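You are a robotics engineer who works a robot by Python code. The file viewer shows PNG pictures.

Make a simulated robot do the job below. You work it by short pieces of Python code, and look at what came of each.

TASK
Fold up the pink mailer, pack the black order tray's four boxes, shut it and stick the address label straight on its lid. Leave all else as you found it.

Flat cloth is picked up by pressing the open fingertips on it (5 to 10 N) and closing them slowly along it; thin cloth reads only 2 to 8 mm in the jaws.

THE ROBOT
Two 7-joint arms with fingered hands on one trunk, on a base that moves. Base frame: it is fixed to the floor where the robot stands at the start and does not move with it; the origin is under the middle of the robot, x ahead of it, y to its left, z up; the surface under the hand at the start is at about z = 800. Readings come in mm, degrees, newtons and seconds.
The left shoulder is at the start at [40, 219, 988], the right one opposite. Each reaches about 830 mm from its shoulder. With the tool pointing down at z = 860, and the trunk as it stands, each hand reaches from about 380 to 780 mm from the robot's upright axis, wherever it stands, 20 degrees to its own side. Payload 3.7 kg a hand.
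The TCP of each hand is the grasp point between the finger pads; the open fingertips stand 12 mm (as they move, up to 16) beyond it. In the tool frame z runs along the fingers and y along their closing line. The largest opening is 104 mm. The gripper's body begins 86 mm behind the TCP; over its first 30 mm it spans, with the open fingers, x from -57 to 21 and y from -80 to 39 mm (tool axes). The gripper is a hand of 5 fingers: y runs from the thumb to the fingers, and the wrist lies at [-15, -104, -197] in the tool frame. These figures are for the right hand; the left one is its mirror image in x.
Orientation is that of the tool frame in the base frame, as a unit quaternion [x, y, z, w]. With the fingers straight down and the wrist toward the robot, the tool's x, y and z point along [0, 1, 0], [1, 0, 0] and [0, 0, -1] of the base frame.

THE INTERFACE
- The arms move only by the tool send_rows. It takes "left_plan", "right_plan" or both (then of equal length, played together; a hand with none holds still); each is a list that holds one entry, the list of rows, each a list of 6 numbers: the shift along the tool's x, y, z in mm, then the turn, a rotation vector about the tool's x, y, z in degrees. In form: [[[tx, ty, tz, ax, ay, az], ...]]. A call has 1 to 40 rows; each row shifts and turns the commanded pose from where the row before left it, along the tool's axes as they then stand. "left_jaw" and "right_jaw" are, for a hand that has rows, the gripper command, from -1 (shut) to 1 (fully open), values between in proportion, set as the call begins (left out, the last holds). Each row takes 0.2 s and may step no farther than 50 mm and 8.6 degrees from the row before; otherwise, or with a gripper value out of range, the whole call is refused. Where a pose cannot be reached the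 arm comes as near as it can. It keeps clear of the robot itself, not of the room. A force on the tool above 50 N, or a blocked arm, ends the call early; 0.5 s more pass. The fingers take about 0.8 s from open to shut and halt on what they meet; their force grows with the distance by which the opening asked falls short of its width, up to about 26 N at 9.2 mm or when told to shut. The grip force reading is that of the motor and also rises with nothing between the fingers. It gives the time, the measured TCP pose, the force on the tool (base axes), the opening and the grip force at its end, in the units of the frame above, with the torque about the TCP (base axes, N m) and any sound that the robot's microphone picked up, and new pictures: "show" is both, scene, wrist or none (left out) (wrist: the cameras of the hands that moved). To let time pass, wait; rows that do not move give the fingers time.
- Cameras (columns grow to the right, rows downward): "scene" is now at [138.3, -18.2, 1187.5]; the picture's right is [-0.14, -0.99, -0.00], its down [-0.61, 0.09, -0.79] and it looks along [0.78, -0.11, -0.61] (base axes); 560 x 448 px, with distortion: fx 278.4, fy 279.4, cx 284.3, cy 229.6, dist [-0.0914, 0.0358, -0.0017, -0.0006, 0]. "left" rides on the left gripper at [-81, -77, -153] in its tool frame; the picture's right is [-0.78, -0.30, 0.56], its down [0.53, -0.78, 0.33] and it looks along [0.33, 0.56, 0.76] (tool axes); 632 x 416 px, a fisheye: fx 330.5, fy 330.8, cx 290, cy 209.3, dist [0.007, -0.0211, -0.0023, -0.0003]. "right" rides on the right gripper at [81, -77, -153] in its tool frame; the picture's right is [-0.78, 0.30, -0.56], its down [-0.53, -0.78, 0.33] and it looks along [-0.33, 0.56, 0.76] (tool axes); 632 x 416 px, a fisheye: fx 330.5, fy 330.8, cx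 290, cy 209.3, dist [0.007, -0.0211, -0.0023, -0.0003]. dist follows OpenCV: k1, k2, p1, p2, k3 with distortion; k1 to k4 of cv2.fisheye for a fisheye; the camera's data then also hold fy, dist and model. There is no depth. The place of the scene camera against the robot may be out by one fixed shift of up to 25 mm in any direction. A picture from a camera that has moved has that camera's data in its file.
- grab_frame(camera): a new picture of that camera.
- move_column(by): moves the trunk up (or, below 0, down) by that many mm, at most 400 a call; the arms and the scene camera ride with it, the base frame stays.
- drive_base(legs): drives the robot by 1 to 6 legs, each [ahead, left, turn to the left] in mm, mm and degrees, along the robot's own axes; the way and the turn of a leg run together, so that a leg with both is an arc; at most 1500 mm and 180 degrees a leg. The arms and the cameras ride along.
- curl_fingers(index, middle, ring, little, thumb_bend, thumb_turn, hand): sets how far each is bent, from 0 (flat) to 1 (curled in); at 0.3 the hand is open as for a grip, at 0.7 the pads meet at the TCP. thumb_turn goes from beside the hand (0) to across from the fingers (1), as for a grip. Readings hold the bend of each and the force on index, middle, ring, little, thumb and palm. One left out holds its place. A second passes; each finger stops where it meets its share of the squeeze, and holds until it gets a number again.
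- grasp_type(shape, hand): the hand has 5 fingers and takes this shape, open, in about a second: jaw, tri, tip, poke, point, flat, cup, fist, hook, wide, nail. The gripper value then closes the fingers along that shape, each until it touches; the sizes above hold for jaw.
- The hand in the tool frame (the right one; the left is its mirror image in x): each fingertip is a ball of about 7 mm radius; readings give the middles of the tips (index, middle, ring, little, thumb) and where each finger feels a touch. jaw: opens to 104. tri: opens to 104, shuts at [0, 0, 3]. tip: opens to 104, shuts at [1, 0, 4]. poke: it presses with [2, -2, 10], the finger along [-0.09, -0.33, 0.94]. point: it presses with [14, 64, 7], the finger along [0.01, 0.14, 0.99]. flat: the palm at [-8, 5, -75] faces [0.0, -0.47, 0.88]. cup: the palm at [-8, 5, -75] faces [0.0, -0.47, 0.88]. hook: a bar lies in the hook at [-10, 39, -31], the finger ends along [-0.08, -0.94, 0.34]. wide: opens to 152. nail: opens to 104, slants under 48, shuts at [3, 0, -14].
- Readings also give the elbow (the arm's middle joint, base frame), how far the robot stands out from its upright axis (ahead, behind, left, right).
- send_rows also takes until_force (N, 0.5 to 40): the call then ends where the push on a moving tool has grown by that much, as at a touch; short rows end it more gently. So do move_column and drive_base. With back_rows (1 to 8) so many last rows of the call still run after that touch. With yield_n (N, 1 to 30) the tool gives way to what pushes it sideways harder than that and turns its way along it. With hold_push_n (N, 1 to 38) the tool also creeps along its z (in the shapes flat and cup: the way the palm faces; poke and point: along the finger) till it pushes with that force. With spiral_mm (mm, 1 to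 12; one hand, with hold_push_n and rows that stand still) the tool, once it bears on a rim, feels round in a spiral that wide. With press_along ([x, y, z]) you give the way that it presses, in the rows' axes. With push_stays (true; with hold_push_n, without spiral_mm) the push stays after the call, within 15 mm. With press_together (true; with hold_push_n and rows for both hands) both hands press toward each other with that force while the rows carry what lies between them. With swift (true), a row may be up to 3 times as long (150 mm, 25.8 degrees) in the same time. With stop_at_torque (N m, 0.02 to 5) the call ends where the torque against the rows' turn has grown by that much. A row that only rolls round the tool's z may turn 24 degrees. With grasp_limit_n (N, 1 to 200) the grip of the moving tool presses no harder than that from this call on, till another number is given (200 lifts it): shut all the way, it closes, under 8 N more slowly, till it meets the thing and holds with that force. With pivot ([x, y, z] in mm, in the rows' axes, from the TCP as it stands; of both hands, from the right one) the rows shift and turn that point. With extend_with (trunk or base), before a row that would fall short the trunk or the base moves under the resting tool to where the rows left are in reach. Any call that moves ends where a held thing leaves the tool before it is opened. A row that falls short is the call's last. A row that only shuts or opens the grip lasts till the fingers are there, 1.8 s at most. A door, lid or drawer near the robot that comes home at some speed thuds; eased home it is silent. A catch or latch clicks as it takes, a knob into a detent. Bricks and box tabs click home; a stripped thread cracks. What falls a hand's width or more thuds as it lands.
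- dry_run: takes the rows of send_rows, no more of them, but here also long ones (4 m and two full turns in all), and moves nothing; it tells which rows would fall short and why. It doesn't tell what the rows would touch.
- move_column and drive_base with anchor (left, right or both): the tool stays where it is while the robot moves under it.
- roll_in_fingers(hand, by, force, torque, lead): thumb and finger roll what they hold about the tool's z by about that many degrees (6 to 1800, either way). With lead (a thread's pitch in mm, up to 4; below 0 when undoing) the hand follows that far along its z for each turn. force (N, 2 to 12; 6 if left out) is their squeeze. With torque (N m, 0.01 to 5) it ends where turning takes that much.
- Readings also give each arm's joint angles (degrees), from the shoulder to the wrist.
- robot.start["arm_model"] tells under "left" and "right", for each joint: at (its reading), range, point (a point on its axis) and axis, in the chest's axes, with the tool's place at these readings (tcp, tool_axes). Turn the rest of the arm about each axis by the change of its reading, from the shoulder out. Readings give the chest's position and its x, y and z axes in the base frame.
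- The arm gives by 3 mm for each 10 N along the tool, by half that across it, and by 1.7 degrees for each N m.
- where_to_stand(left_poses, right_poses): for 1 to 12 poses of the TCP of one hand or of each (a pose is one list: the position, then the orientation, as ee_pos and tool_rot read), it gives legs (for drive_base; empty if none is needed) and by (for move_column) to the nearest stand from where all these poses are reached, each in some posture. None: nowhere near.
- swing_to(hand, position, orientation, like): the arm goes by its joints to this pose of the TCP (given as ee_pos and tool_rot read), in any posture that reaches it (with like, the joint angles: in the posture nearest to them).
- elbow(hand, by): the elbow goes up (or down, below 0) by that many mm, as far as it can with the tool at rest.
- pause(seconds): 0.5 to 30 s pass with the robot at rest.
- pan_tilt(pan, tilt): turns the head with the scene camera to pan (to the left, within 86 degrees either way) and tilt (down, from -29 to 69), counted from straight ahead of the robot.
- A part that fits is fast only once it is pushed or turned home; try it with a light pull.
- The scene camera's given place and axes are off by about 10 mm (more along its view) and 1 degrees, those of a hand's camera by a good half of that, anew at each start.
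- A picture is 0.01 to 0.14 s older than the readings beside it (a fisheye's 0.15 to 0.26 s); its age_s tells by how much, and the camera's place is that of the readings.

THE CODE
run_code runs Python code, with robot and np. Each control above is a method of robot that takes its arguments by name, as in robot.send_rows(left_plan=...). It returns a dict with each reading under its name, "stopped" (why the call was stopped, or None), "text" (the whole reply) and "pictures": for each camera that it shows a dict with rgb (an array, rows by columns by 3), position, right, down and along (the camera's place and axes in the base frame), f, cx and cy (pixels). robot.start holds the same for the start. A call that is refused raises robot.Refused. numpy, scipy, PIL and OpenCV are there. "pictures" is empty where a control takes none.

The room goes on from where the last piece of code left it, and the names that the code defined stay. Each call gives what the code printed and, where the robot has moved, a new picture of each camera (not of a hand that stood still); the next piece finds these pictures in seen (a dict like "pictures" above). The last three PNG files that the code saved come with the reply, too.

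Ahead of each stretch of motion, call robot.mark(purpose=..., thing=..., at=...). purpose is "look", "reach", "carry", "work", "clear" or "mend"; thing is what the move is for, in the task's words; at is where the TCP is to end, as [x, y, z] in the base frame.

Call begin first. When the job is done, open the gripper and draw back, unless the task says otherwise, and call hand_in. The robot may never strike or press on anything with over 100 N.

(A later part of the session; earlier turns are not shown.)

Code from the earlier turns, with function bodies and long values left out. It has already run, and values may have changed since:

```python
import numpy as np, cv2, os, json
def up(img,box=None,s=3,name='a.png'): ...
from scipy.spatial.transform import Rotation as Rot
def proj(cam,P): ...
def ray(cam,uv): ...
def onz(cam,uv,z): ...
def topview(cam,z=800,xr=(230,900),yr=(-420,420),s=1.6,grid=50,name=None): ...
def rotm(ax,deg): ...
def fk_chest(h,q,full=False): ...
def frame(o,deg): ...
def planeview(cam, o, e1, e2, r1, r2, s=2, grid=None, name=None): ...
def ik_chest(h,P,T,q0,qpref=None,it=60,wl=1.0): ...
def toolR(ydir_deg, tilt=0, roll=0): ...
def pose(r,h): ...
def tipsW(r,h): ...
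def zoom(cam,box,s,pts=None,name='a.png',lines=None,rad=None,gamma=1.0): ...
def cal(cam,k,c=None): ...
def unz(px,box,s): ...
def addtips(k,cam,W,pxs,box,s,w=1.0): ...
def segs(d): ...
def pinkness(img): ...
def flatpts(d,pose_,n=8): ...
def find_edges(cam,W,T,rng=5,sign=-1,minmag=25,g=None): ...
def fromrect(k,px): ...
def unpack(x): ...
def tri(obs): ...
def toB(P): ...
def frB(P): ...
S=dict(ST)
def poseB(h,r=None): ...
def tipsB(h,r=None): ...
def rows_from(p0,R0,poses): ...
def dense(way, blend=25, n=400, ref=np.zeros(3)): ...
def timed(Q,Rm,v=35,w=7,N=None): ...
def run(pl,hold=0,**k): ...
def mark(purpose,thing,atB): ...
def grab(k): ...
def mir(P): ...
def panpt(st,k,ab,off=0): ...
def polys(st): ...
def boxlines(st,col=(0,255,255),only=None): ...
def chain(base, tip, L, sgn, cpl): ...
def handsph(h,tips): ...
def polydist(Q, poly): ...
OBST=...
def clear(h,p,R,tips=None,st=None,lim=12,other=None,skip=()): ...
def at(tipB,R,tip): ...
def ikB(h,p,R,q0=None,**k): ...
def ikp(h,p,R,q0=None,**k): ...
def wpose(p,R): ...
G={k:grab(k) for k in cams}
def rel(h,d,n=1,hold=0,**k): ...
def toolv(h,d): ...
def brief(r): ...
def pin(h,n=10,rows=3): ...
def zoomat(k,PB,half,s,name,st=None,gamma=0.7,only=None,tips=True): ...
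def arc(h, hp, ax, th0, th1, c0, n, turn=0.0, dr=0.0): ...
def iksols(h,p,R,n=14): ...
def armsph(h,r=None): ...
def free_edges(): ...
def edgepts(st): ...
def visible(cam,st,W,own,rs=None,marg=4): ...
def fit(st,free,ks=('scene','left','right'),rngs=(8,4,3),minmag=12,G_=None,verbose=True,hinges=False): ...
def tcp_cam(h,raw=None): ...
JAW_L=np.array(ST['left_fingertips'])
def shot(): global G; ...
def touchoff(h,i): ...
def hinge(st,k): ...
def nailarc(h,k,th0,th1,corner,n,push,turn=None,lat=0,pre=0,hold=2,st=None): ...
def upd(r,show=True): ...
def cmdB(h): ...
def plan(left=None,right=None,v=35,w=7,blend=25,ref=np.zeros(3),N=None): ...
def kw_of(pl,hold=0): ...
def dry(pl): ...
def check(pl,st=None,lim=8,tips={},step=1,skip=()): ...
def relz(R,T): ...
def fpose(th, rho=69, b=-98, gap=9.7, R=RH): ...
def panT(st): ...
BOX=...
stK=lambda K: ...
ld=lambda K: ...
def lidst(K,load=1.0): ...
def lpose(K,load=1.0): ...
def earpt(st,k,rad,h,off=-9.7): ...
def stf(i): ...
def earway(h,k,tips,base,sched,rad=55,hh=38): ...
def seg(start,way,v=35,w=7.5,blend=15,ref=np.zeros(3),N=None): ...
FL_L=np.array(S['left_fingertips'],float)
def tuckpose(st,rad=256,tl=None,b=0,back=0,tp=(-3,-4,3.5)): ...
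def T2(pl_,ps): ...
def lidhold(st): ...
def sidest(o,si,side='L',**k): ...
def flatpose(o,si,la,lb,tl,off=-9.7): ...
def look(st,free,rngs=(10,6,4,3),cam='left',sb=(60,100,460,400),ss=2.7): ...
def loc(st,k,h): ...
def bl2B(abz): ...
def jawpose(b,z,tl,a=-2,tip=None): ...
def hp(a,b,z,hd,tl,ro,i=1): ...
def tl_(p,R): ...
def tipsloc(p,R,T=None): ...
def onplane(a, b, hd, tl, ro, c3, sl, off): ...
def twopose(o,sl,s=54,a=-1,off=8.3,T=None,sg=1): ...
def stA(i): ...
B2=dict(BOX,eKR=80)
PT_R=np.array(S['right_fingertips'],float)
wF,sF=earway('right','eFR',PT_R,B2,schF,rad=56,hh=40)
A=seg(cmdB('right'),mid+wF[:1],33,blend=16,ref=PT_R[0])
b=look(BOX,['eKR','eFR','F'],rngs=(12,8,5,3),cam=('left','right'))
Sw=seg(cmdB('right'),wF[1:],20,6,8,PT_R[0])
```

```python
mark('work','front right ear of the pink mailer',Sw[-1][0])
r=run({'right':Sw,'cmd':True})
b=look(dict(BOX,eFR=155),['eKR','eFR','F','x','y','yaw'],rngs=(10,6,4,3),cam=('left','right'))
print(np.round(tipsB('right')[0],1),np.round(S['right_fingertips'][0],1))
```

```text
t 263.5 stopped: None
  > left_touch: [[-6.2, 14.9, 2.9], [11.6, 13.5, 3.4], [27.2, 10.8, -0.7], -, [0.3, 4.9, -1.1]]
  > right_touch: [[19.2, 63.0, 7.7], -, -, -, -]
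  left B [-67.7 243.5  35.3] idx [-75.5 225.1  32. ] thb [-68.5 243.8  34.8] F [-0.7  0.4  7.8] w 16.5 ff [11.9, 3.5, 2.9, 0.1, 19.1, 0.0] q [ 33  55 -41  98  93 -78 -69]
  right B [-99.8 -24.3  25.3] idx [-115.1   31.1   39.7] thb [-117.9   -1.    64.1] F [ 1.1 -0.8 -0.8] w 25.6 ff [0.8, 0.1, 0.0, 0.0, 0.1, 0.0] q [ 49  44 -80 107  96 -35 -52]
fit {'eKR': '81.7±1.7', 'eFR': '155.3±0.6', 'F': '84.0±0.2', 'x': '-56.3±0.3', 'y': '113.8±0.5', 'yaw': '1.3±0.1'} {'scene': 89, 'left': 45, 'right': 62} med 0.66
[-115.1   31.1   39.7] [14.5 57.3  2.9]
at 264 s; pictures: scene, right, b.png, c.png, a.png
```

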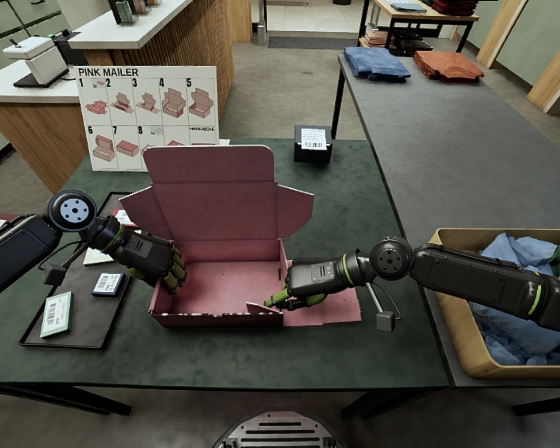

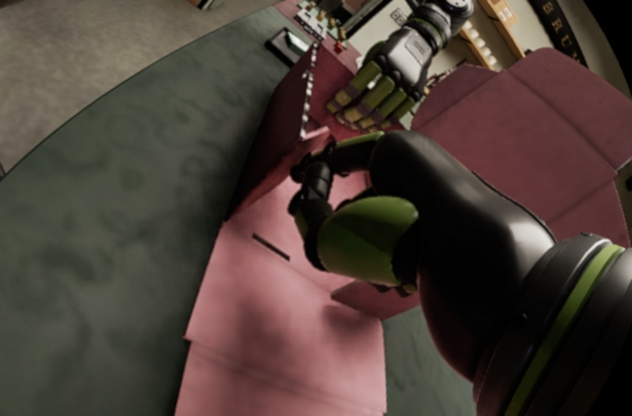

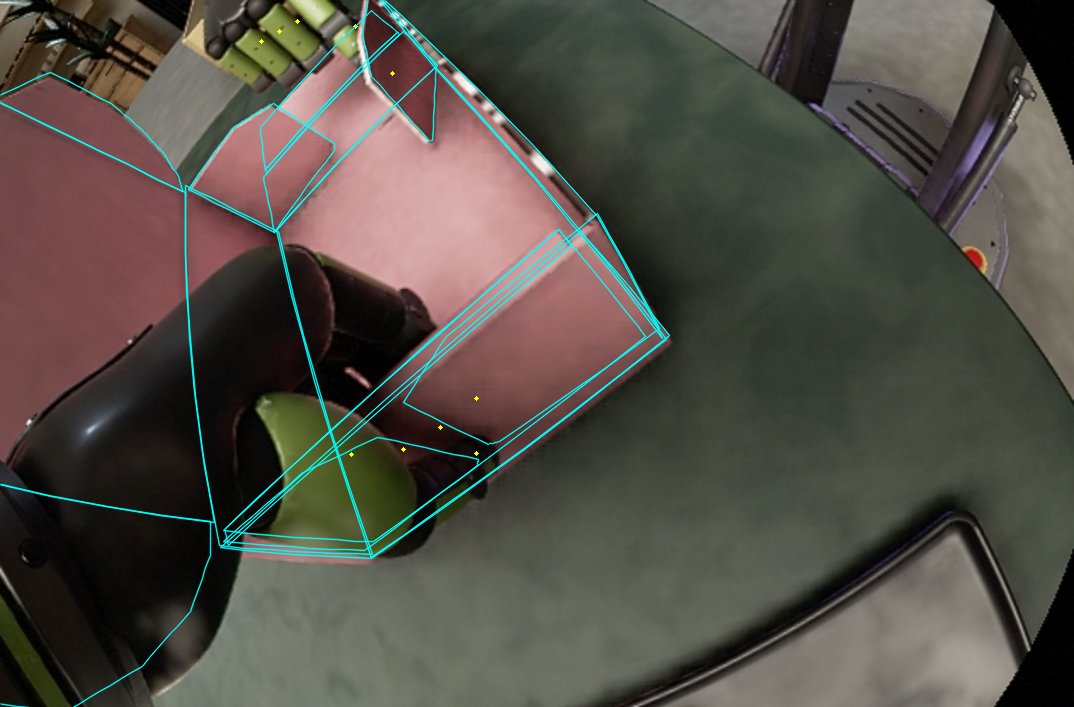

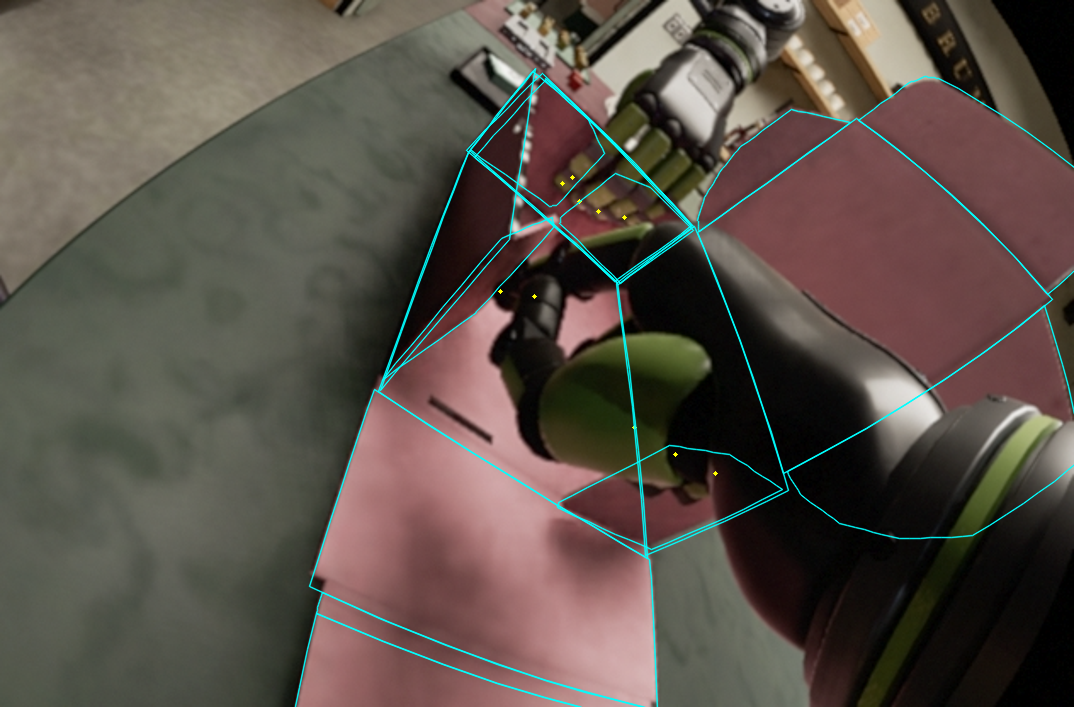

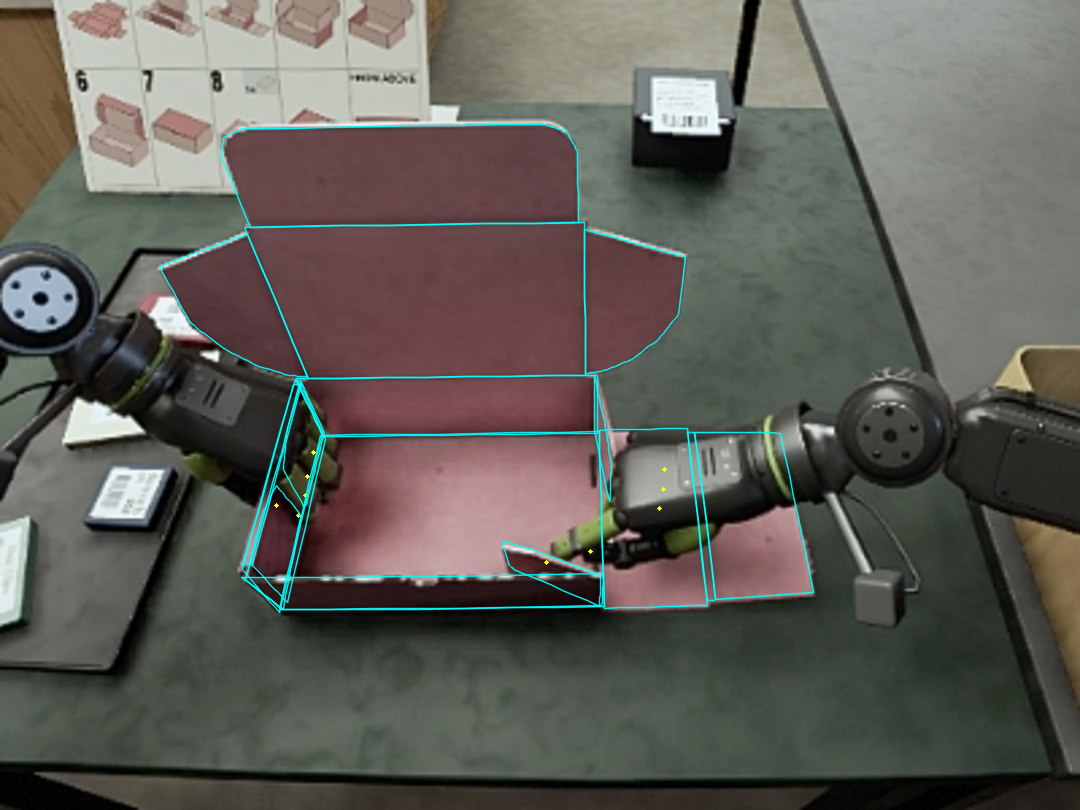

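```python
BOX.update(x=-56.3,y=113.8,yaw=1.3,F=84.0,eKR=80,eFR=82)
FL_R=np.array(FL_L)*[-1,1,1]
PTn=np.array(S['right_fingertips'])
yaw=BOX['yaw']
pR,RR=cmdB('right'); pL,RL=cmdB('left')
print('left R',np.round(RL,2),'tips',np.round(S['left_fingertips'],1))
Rf=toolR(90+yaw,3)
pre=at(bl2B((-35,-285-22,9)),Rf,FL_R[1]); preU=(pre[0]+[0,0,48],Rf)
print('pre',np.round(pre[0],1))
wayR=[at((-97,17,42),RR,PTn[0]),at((-86,-8,44),RR,PTn[0]),at((-86,-45,45),toolR(90,15),PTn[0]),at((-88,-130,45),toolR(90+yaw,8),PTn[0]),preU]
# left
def frontpinch(st,bl,h,tl):
    c=panpt(st,'F',(-(79.2+h),bl),-1.35); return at(c,toolR(st['yaw'],tl),(0,0,3))
gp=frontpinch(BOX,22,56,-8); print('gp',np.round(gp[0],1))
dn=gp[1][:,2]
wayL=[(pL+[0,0,20],RL),(pL+[-3,0,66],RL),(np.array([-120,195,112.]),toolR(-45,-4)),(gp[0]+[-3,0,50],gp[1]),gp]
JO=lambda T,w:np.array(T,float)*[1,0,1]+np.array([[0,1,0]]*4+[[0,-1,0]])*(w/2+7)
JL45=JO(JAW_L,44); print(np.round(JL45,1))
N=20
PL=seg(cmdB('left'),wayL,30,7.5,22,N=N); PR=seg(cmdB('right'),wayR,25,7,20,PTn[0],N=N)
for nm,P in(('L',PL),('R',PR)):
    print(nm,[round(float(np.linalg.norm(P[i+1][0]-P[i][0]))) for i in range(len(P)-1)],[round(float(np.degrees(Rot.from_matrix(P[i][1].T@P[i+1][1]).magnitude())),1) for i in range(len(P)-1)])
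pl={'left':PL,'right':PR,'cmd':True}
check(pl,BOX,12,tips={'left':JL45})
for i in range(N): print(i,np.round(PL[i][0]),clear('left',*PL[i],JL45,BOX,10),np.round(PR[i][0]+PR[i][1]@PTn[0]),clear('right',*PR[i],None,BOX,10))
print(clear('right',*pre,FL_R,BOX,25),clear('right',*preU,FL_R,BOX,25))
print(dry(pl))
```

```text
left R [[ 1.   -0.08 -0.  ]
 [-0.08 -1.    0.05]
 [-0.01 -0.05 -1.  ]] tips [[ -6.1  19.1   2.6]
 [ 12.2  18.1   3.9]
 [ 27.1  15.8  -0.6]
 [ 42.   18.7 -12.6]
 [ -0.8  -0.2   0.5]]
pre [ -92.5 -299.3  -17.3]
gp [-142.   133.9   57.8]
[[ -6.2  29.    3.6]
 [ 10.8  29.    4.2]
 [ 28.4  29.    0.7]
 [ 43.1  29.  -19.4]
 [  0.1 -29.    2.7]]
L [25, 25, 11, 9, 9, 9, 9, 9, 9, 9, 9, 9, 9, 9, 9, 9, 16, 25, 11] [0.0, 1.6, 6.4, 6.4, 6.4, 6.4, 6.4, 6.4, 6.4, 6.4, 6.4, 6.4, 6.4, 6.4, 6.4, 6.4, 5.4, 0.3, 0.0]
R [15, 15, 15, 15, 15, 15, 15, 15, 15, 15, 15, 15, 15, 15, 15, 15, 15, 15, 7] [0.0, 0.1, 0.7, 1.3, 1.5, 1.3, 1.3, 1.3, 1.3, 1.2, 1.1, 0.8, 0.7, 0.7, 0.7, 0.7, 0.7, 0.7, 0.3]
near: {'l:eFL': (('i2', 10.3), 0), 'l:iL': (('i2', 6.9), 0), 'l:sL': (('i2', 11.6), 1), 'r:eFR': (('i1', -8.7), 2), 'r:eKR': (('l0', 10.8), 0), 'r:basket': (('t0', 9.0), 19)}
0 [-68. 243.  44.] {'iL': ('i2', 6.9)} [-110.   27.   40.] {'eFR': ('t2', -8.1)}
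1 [-69. 243.  70.] {'iL': ('i2', 6.9)} [-99.  16.  42.] {'eFR': ('i0', -6.6)}
2 [-72. 242.  95.] {} [-91.   3.  43.] {'eFR': ('i1', -8.7)}
3 [-79. 236. 101.] {} [-87. -11.  44.] {'eFR': ('i2', -7.4)}
4 [-85. 230. 103.] {} [-86. -26.  44.] {'eFR': ('i2', 4.3)}
5 [-91. 223. 104.] {} [-86. -41.  45.] {}
6 [-97. 217. 106.] {} [-86. -56.  45.] {}
7 [-104.  211.  108.] {} [-87. -71.  45.] {}
8 [-110.  205.  109.] {} [-87. -86.  45.] {}
9 [-116.  199.  111.] {} [ -87. -101.   45.] {}
10 [-121.  191.  112.] {} [ -88. -116.   45.] {}
11 [-125.  183.  111.] {} [ -89. -131.   44.] {}
12 [-128.  175.  111.] {} [ -91. -146.   43.] {}
13 [-132.  166.  110.] {} [ -94. -161.   41.] {}
14 [-135.  158.  109.] {} [ -96. -176.   39.] {}
15 [-138.  150.  109.] {} [ -99. -191.   37.] {}
16 [-142.  141.  108.] {} [-102. -206.   35.] {}
17 [-144.  134.   95.] {} [-104. -221.   34.] {}
18 [-143.  134.   69.] {} [-107. -236.   32.] {}
19 [-142.  134.   58.] {} [-108. -242.   31.] {'basket': ('t0', 9.0)}
{'iR': ('m2', 16.3), 'table': ('m2', 3.6), 'basket': ('thenar', -22.8)} {'basket': ('t0', 13.9)}
dry: every row is in reach []
True
at 264 s; pictures: scene
```

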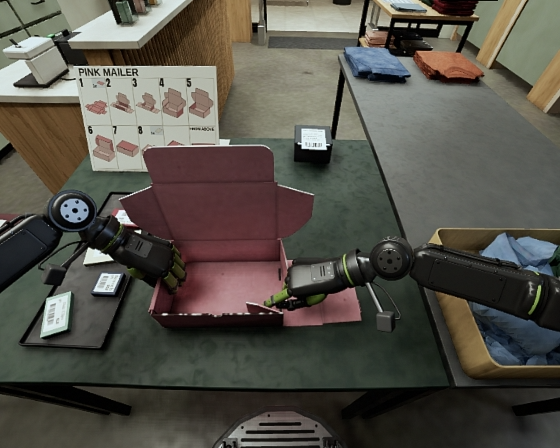

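```python
print(OBST)
lo,hi=OBST['basket']
pts=frB(np.array([[lo[0],hi[1],hi[2]],[hi[0],hi[1],hi[2]],[lo[0],hi[1],-2],[hi[0],hi[1],-2]],float))
zoom(G['scene'],(380,200,560,400),5,pts,'a.png')
```

```text
{'basket': ((-225, -700, -5), (42, -350, 95)), 'disp': ((398, -168, -5), (520, -48, 75)), 'tray': ((-190, 338, -5), (265, 515, 11)), 'card': ((345, 183, -5), (520, 600, 260)), 'items': ((-175, 360, -5), (205, 505, 20))}
at 264 s; pictures: a.png
```

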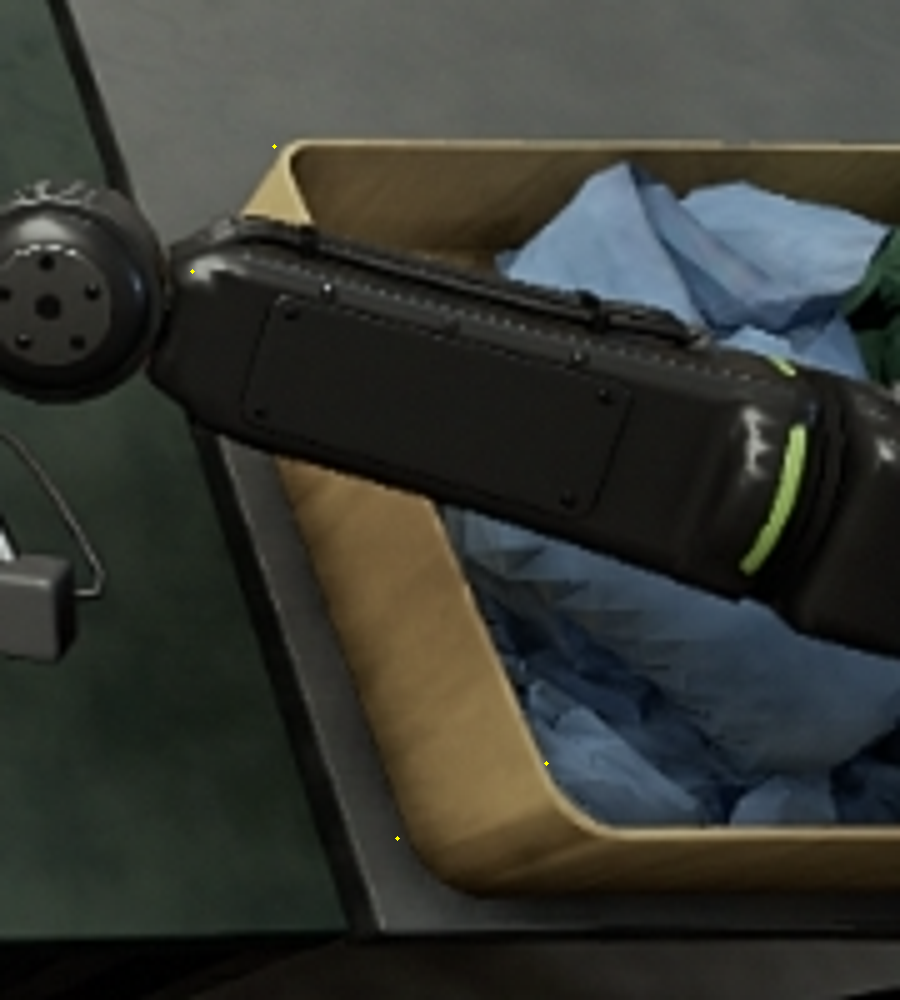

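```python
pLm,RLm=poseB('left')
N=7
relR=seg(cmdB('right'),[at((-97,17,42),RR,PTn[0]),at((-86,-8,44),RR,PTn[0]),at((-86,-45,45),toolR(90,15),PTn[0]),at((-87,-85,45),toolR(90,12),PTn[0])],25,7,15,PTn[0],N=N)
sh=np.array([0,3,11,22,34,44,50.])
PL=[(pLm+[0,s,0.6],RL) for s in sh]; PR=[(p+[0,s,0],R) for (p,R),s in zip(relR,sh)]
pl={'left':PL,'right':PR,'cmd':True}
print([np.round(p+R@PTn[0]) for p,R in PR]); print(clear('left',*PL[-1],None,dict(BOX,y=BOX['y']+50),25))
assert dry(pl)
mark('carry','pink mailer',PL[-1][0])
r=run(pl)
BOX['y']+=50
b=look(BOX,['eKR','eFR','F','x','y','yaw'],rngs=(12,8,5,3),cam=('left','right'),sb=(40,100,440,400))
```

```text
[array([-107.,   25.,   41.]), array([-94.,  12.,  43.]), array([-87.,  -1.,  44.]), array([-86., -11.,  45.]), array([-86., -20.,  45.]), array([-87., -31.,  45.]), array([-87., -35.,  45.])]
{'base': ('m2', 24.1), 'eFL': ('i2', 0.5), 'eKL': ('r2', 0.9), 'oL': ('t2', -0.8), 'sL': ('i0', 10.1), 'iL': ('i2', -2.9)}
dry: every row is in reach []
t 265.5 stopped: None
  > left_touch: [[-7.3, 14.4, 3.1], [11.2, 12.7, 3.3], [27.6, 11.4, -0.4], -, [-0.3, 5.2, 0.0]]
  left B [-68.  293.8  35.2] idx [-75.8 275.4  31.9] thb [-68.8 294.1  34.7] F [-0.1 -1.8  3. ] w 16.5 ff [11.5, 4.3, 2.4, 0.1, 17.0, 0.1] q [ 31  59 -38  94  97 -80 -76]
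  right B [-72.4 -93.3  36.8] idx [-87.2 -35.6  45.9] thb [-88.7 -66.   73.7] F [ 0.2  0.6 -0.5] w 25.8 ff [0.1, 0.0, 0.0, 0.0, 0.0, 0.1] q [ 53  50 -76 103 103 -46 -57]
fit {'eKR': '79.2±0.8', 'eFR': '79.8±1.2', 'F': '84.0±0.2', 'x': '-58.0±0.2', 'y': '163.2±0.4', 'yaw': '0.8±0.1'} {'scene': 109, 'left': 45, 'right': 88} med 0.75
at 266 s; pictures: scene, right, left, b.png, c.png, a.png
```

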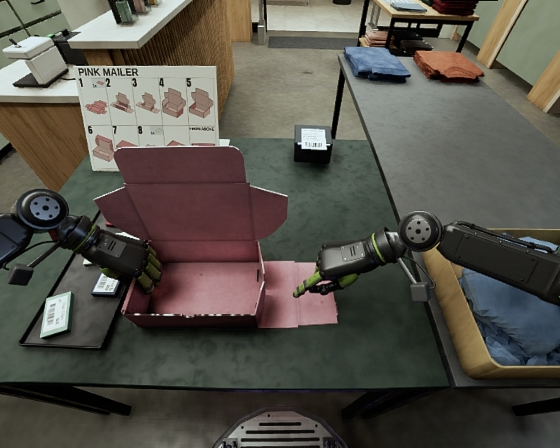

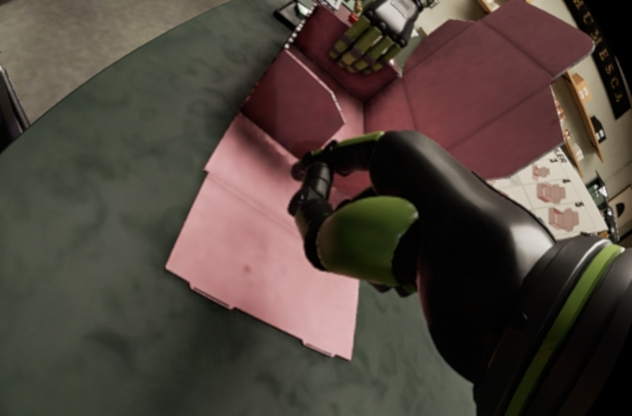

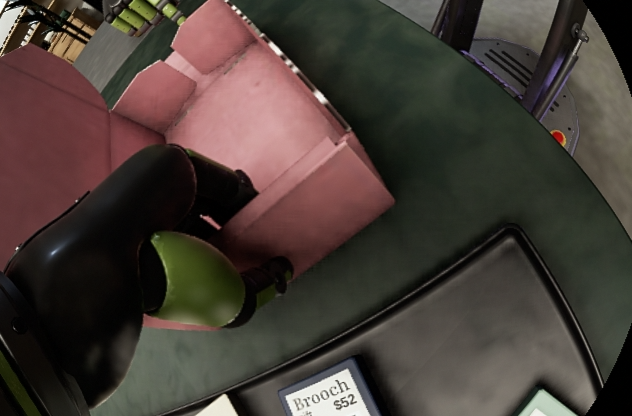

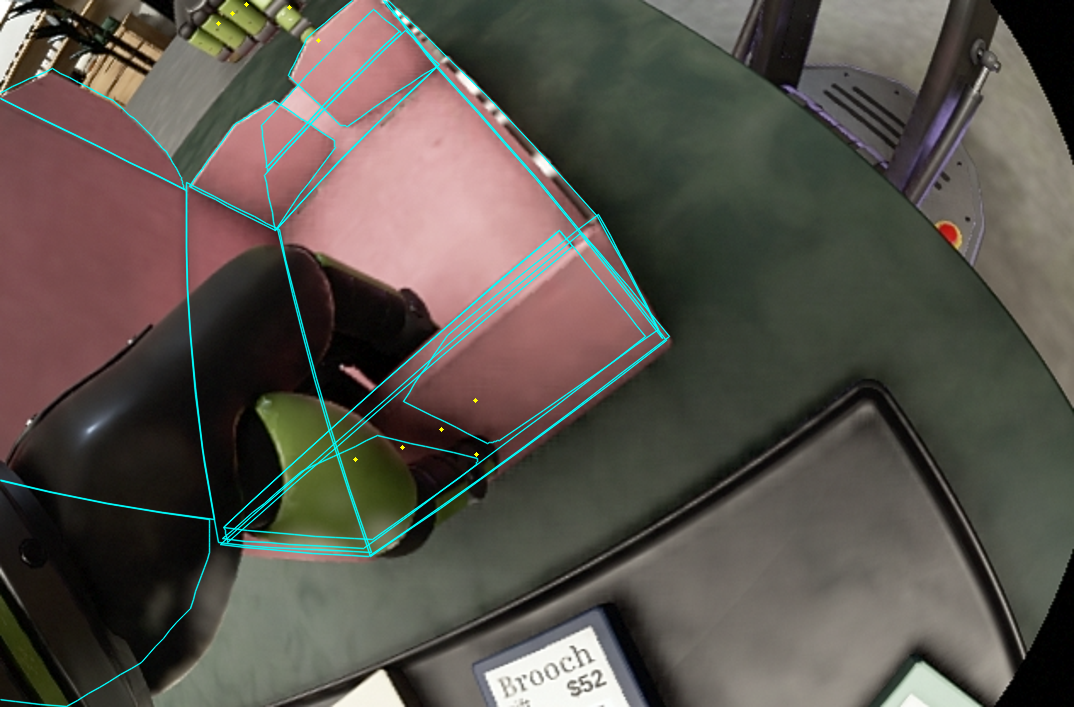

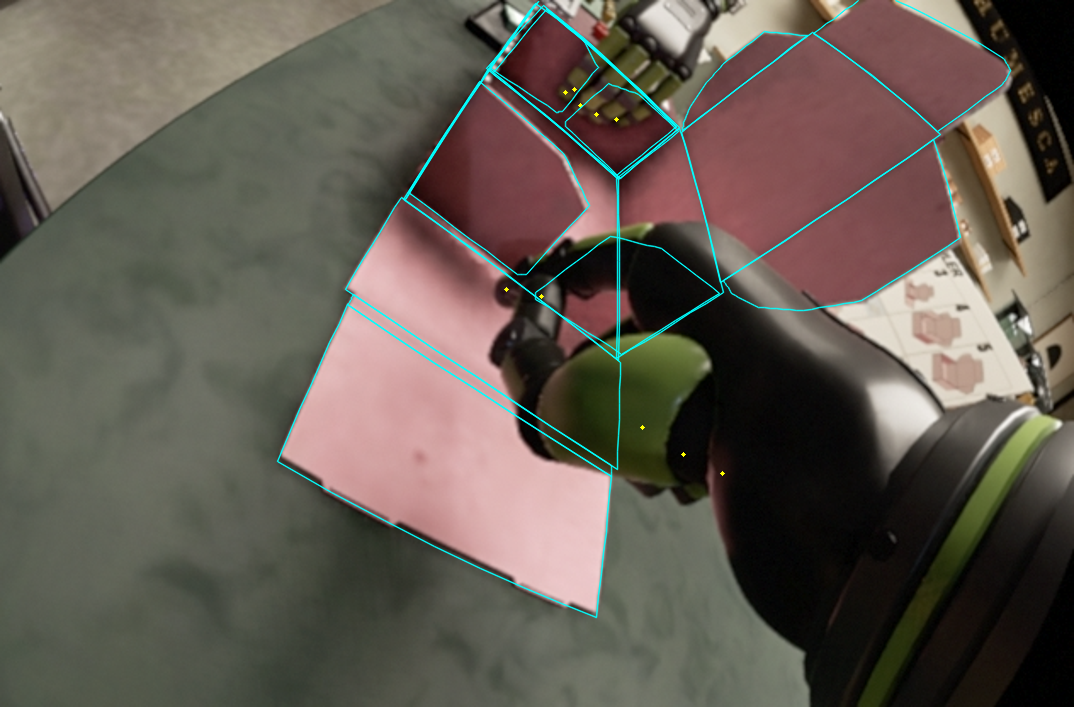

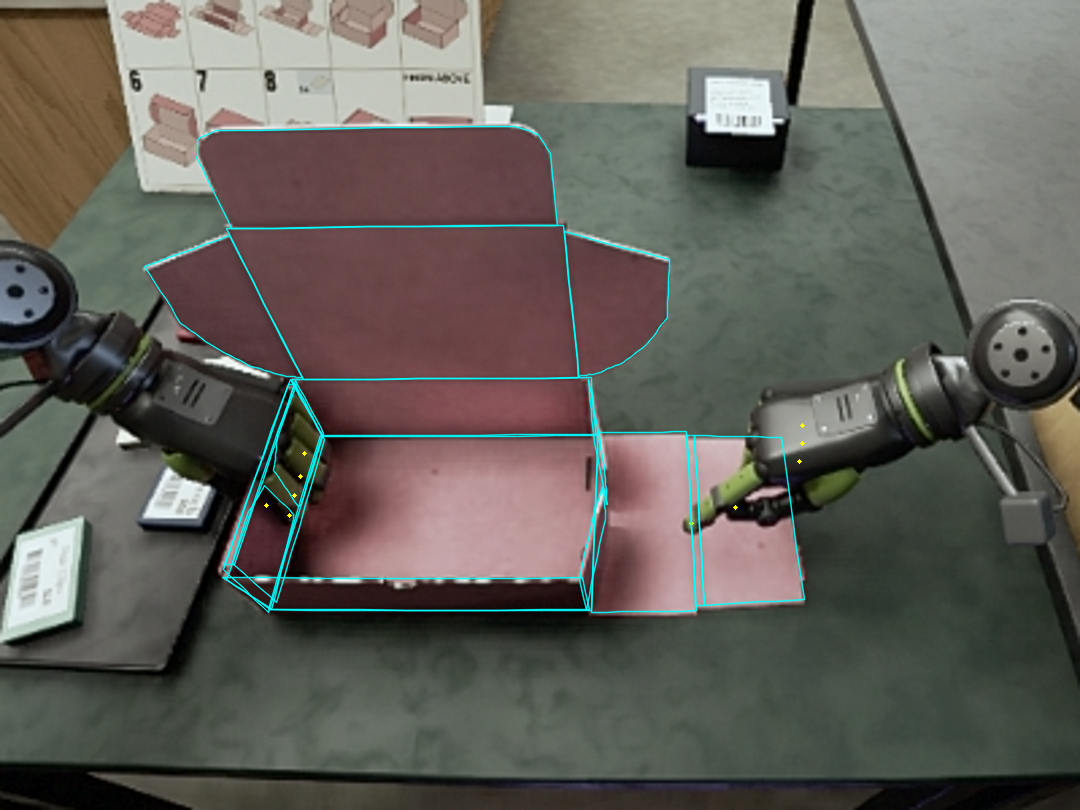

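```python
BOX.update(x=-58.0,y=163.2,yaw=0.8,F=84.0,eKR=79,eFR=80); yaw=BOX['yaw']
pR,RR=cmdB('right'); pL,RL=poseB('left')
Rf=toolR(90+yaw,3)
pre=at(bl2B((-35,-285-18,9)),Rf,FL_R[1]); preU=(pre[0]+[0,0,46],Rf)
gp=frontpinch(BOX,20,56,-12); print('gp',np.round(gp[0],1),'pre',np.round(pre[0],1))
wayL=[(pL+[0,-4,20],RL),(pL+[-3,-6,66],RL),(np.array([-118,243,112.]),toolR(-45,-7)),(gp[0]+[2,0,50],gp[1]),gp]
N=19
PL=[(pL+[0,-1,0],RL),(pL+[0,-2,3],RL)]; PL+=seg(PL[-1],wayL,30,7.5,22,N=N)
PR=seg(cmdB('right'),[preU],25,7,20,N=9); PR+=[PR[-1]]*(len(PL)-9)
pl={'left':PL,'right':PR,'cmd':True}
print([round(float(np.degrees(Rot.from_matrix(PL[i][1].T@PL[i+1][1]).magnitude())),1) for i in range(len(PL)-1)])
check(pl,BOX,12,tips={'left':JL45})
print(clear('right',*pre,FL_R,BOX,30),clear('right',*preU,FL_R,BOX,30))
q=np.array(S['left_joints']) if 'left_joints' in S else None
print([k for k in S])
print(dry(pl))
```

```text
gp [-143.2  182.    57.8] pre [ -97.9 -245.6  -17.3]
[0.0, 0.0, 0.0, 3.1, 6.7, 6.7, 6.7, 6.7, 6.7, 6.7, 6.7, 6.7, 6.7, 6.7, 6.7, 6.7, 6.7, 6.0, 0.4, 0.0]
near: {'l:eFL': (('i2', 10.5), 0), 'l:iL': (('i2', 7.1), 0), 'l:sL': (('i2', 11.9), 3)}
{'iR': ('m2', 12.7), 'table': ('m2', 3.6), 'basket': ('wrist', 4.5)} {}
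['stopped', 'text', 'clock', 'left_ee_pos', 'left_tool_rot', 'left_wrist_force', 'left_wrist_torque', 'left_grip_width', 'left_finger_force', 'left_shape', 'left_bend', 'left_finger forces', 'left_fingertips', 'left_joint angles', 'left_elbow', 'right_ee_pos', 'right_tool_rot', 'right_wrist_force', 'right_wrist_torque', 'right_grip_width', 'right_finger_force', 'right_shape', 'right_bend', 'right_finger forces', 'right_fingertips', 'right_joint angles', 'right_elbow', 'trunk travel left (down, up)', 'robot x, y, heading', 'stands out', 'chest position', 'chest axes', 'head pan, tilt', 'pictures', 'arm_model', "left joints allow a turn about the tool's z of", "right joints allow a turn about the tool's z of", 'stopped in row 5 (left hand)', 'left_still pressing with', 'stopped in row 7 (right hand)', 'stopped in row 8 (right hand)', 'stopped in row 3 (left hand)', 'right_still pressing with', 'stopped in row 8 (left hand)', 'heard', 'left_touch']
dry: every row is in reach []
True
at 266 s; pictures: scene
```

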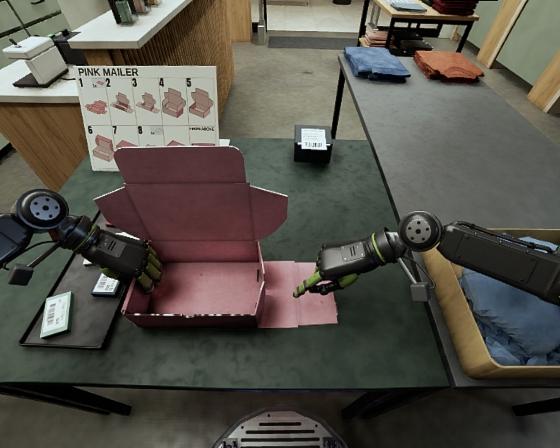

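```python
Rf=toolR(90+yaw,-1)
pre=at(bl2B((-35,-285-18,9)),Rf,FL_R[1]); preU=(pre[0]+[0,0,42],Rf)
print(clear('right',*pre,FL_R,BOX,30),clear('right',*preU,None,BOX,30),np.round(preU[0]))
PR=seg(cmdB('right'),[preU],25,7,20,N=9); PR+=[PR[-1]]*(len(PL)-9)
pl={'left':PL,'right':PR,'cmd':True}
assert dry(pl)
mark('reach','front wall of the pink mailer',gp[0])
r=run(pl,left_jaw=-0.08)
b=look(BOX,['eKR','eFR','F','x','y','yaw'],rngs=(8,5,3),cam=('left','right'),sb=(40,100,440,400))
print(loc(BOX,'F','left'), S['right_elbow'],toB(np.array(S['right_elbow'])))
```

```text
{'iR': ('m2', 12.7), 'table': ('m2', 3.6), 'basket': ('wrist', 19.6)} {'table': ('i2', 22.4)} [ -98. -247.   32.]
dry: every row is in reach []
t 270.8 stopped: None
  left B [-142.8  182.7   58.7] idx [-112.8  176.5   47.7] thb [-174.8  182.    62.1] F [-0.5 -0.7 -0.2] w 47.1 ff [0.1, 0.0, 0.0, 0.0, 0.0, 0.0] q [ 23  51 -47 139  30 -95  64]
  right B [ -98.8 -244.7   32.6] idx [-113.7 -186.4   28.6] thb [-115.2 -210.    62.6] F [ 0.3 -0.1  0.3] w 25.8 ff [0.0, 0.0, 0.0, 0.0, 0.1, 0.0] q [ 52  68 -75 106 105 -55 -66]
fit {'eKR': '79.7±0.7', 'eFR': '80.5±0.6', 'F': '83.5±0.3', 'x': '-60.3±0.4', 'y': '162.5±0.4', 'yaw': '0.8±0.1'} {'scene': 112, 'left': 42, 'right': 51} med 0.66
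[[-124.9   14.1   28.8]
 [-125.7   31.8   28.7]
 [-128.7   49.    31.1]
 [-140.1   62.9   34.9]
 [-145.6   20.4  -31.4]] [42.5, -525.4, 1120.2] [-314.11177859 -509.31363813  318.3303485 ]
at 271 s; pictures: scene, right, left, b.png, c.png, a.png
```

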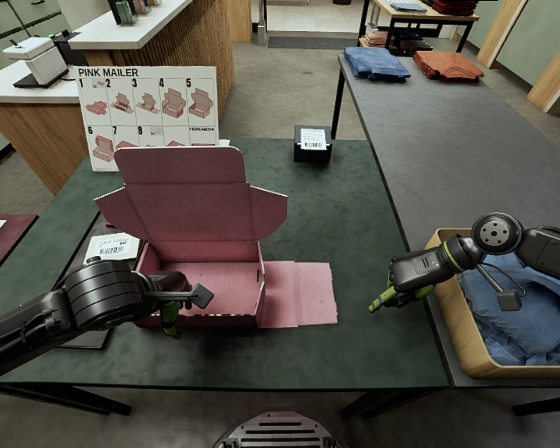

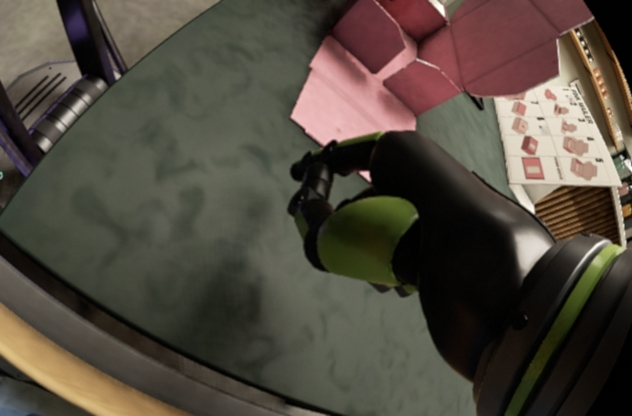

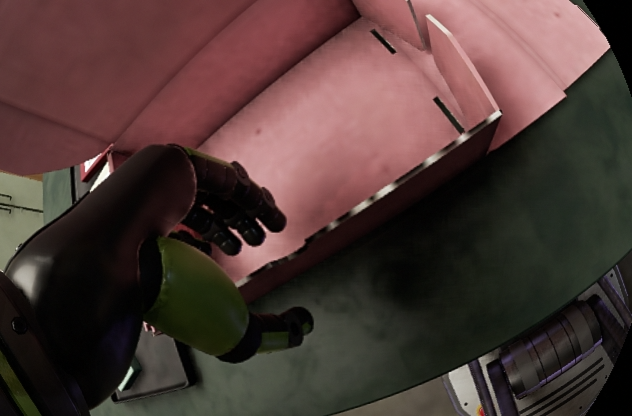

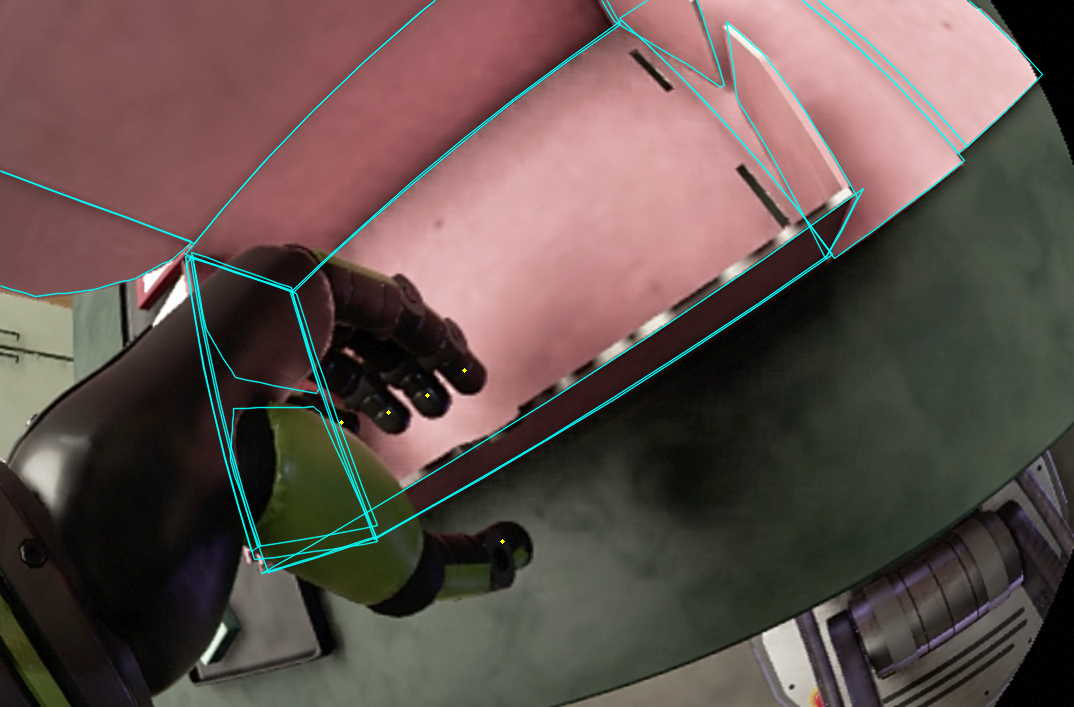

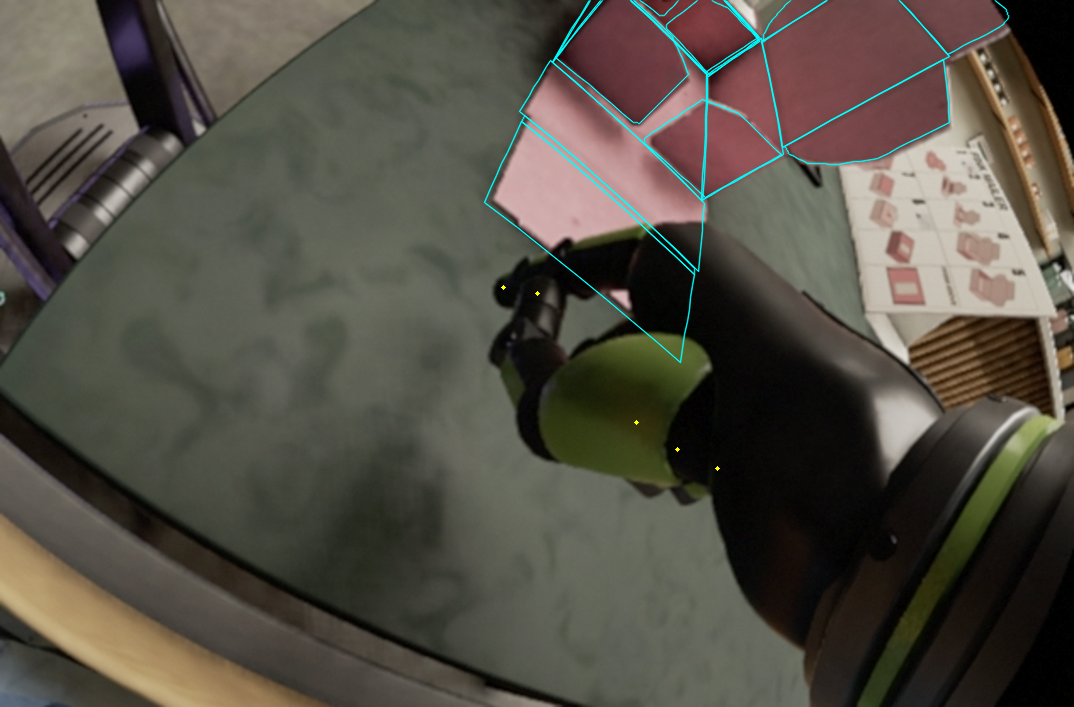

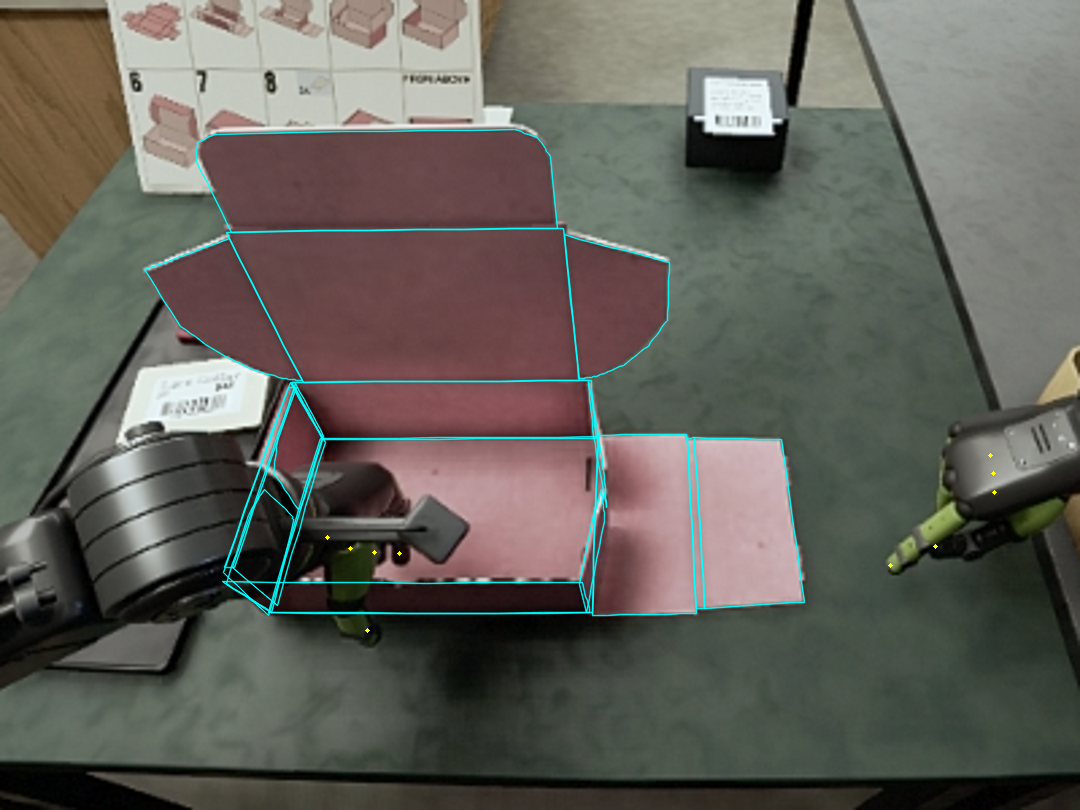

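```python
BOX.update(x=-59.3,y=162.8,F=83.7)
mark('reach','front wall of the pink mailer',poseB('left')[0])
r=upd(robot.send_rows(left_plan=[[[0]*6]],left_jaw=-1))
mark('reach','right side flap of the pink mailer',pre[0])
r=upd(robot.curl_fingers(hand='right',index=0,middle=0,ring=0,little=0,thumb_bend=0.32,thumb_turn=0))
print(np.round(S['right_fingertips'],1),S['right_bend'])
b=look(BOX,['F','x','y','yaw'],rngs=(8,5,3),cam=('left','right'),sb=(40,100,440,400))
print(loc(b,'F','left'))
```

```text
t 272.9 stopped: None
  > left_mean force: [0.05, -0.07, 0.07]
  > left_touch: [[-6.1, -0.8, 4.7], [10.7, -1.6, 4.9], [27.7, -2.4, 3.7], -, [-0.2, -6.1, 1.0]]
  > right_mean force: [0.04, 0.14, -0.15]
  left B [-143.   182.7   58.6] idx [-141.3  176.6   54.3] thb [-153.5  182.    57.6] F [ 0.8 -0.   0.4] w 0.0 ff [9.7, 4.1, 3.5, 0.0, 17.0, 0.1] q [ 23  51 -47 139  30 -95  64]
  right B [ -98.9 -244.5   32.6] idx [-113.9 -186.3   28.6] thb [-115.3 -209.8   62.6] F [ 0.3 -1.2  0. ] w 25.8 ff [0.1, 0.0, 0.0, 0.0, 0.1, 0.1] q [ 52  68 -75 106 105 -55 -66]
t 274.2 stopped: None
  > left_mean force: [0.13, -0.41, 0.61]
  > left_touch: [[-6.3, -0.3, 5.4], [9.2, -1.9, 4.8], [28.3, -2.3, 2.2], -, [-0.3, -6.5, 0.4]]
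  > right_mean force: [0.2, 0.21, 0.06]
  left B [-142.8  182.6   58.8] idx [-141.1  176.5   54.5] thb [-153.3  182.    57.7] F [ 0.1 -1.   0.9] w 0.0 ff [13.3, 7.0, 4.7, 0.1, 24.6, 0.1] q [ 23  52 -47 139  30 -95  64]
  right B [ -98.9 -244.4   32.5] idx [-111.2 -156.9   45.4] thb [-157.4 -298.3   44.4] F [ 0.2 -0.1 -0.9] w 133.1 ff [0.0, 0.0, 0.0, 0.0, 0.0, 0.1] q [ 52  68 -75 106 105 -55 -66]
[[ 11.5  87.4 -14.1]
 [-10.6   3.2 -26.8]
 [-26.1  -1.2 -34. ]
 [-38.1  -3.8 -41.1]
 [ 59.  -53.5 -11. ]] [0.07, 0.81, 0.83, 0.83, 0.33, 0.64]
fit {'F': '84.1±0.3', 'x': '-64.7±0.4', 'y': '164.4±0.3', 'yaw': '2.4±0.1'} {'scene': 116, 'left': 40, 'right': 52} med 0.86
[[-133.8   15.3    8.2]
 [-133.8   31.9    9.2]
 [-136.5   48.8    9. ]
 [-149.4   64.4   13.4]
 [-138.3   21.3   -3.3]]
at 274 s; pictures: scene, right, left, b.png, c.png, a.png
```

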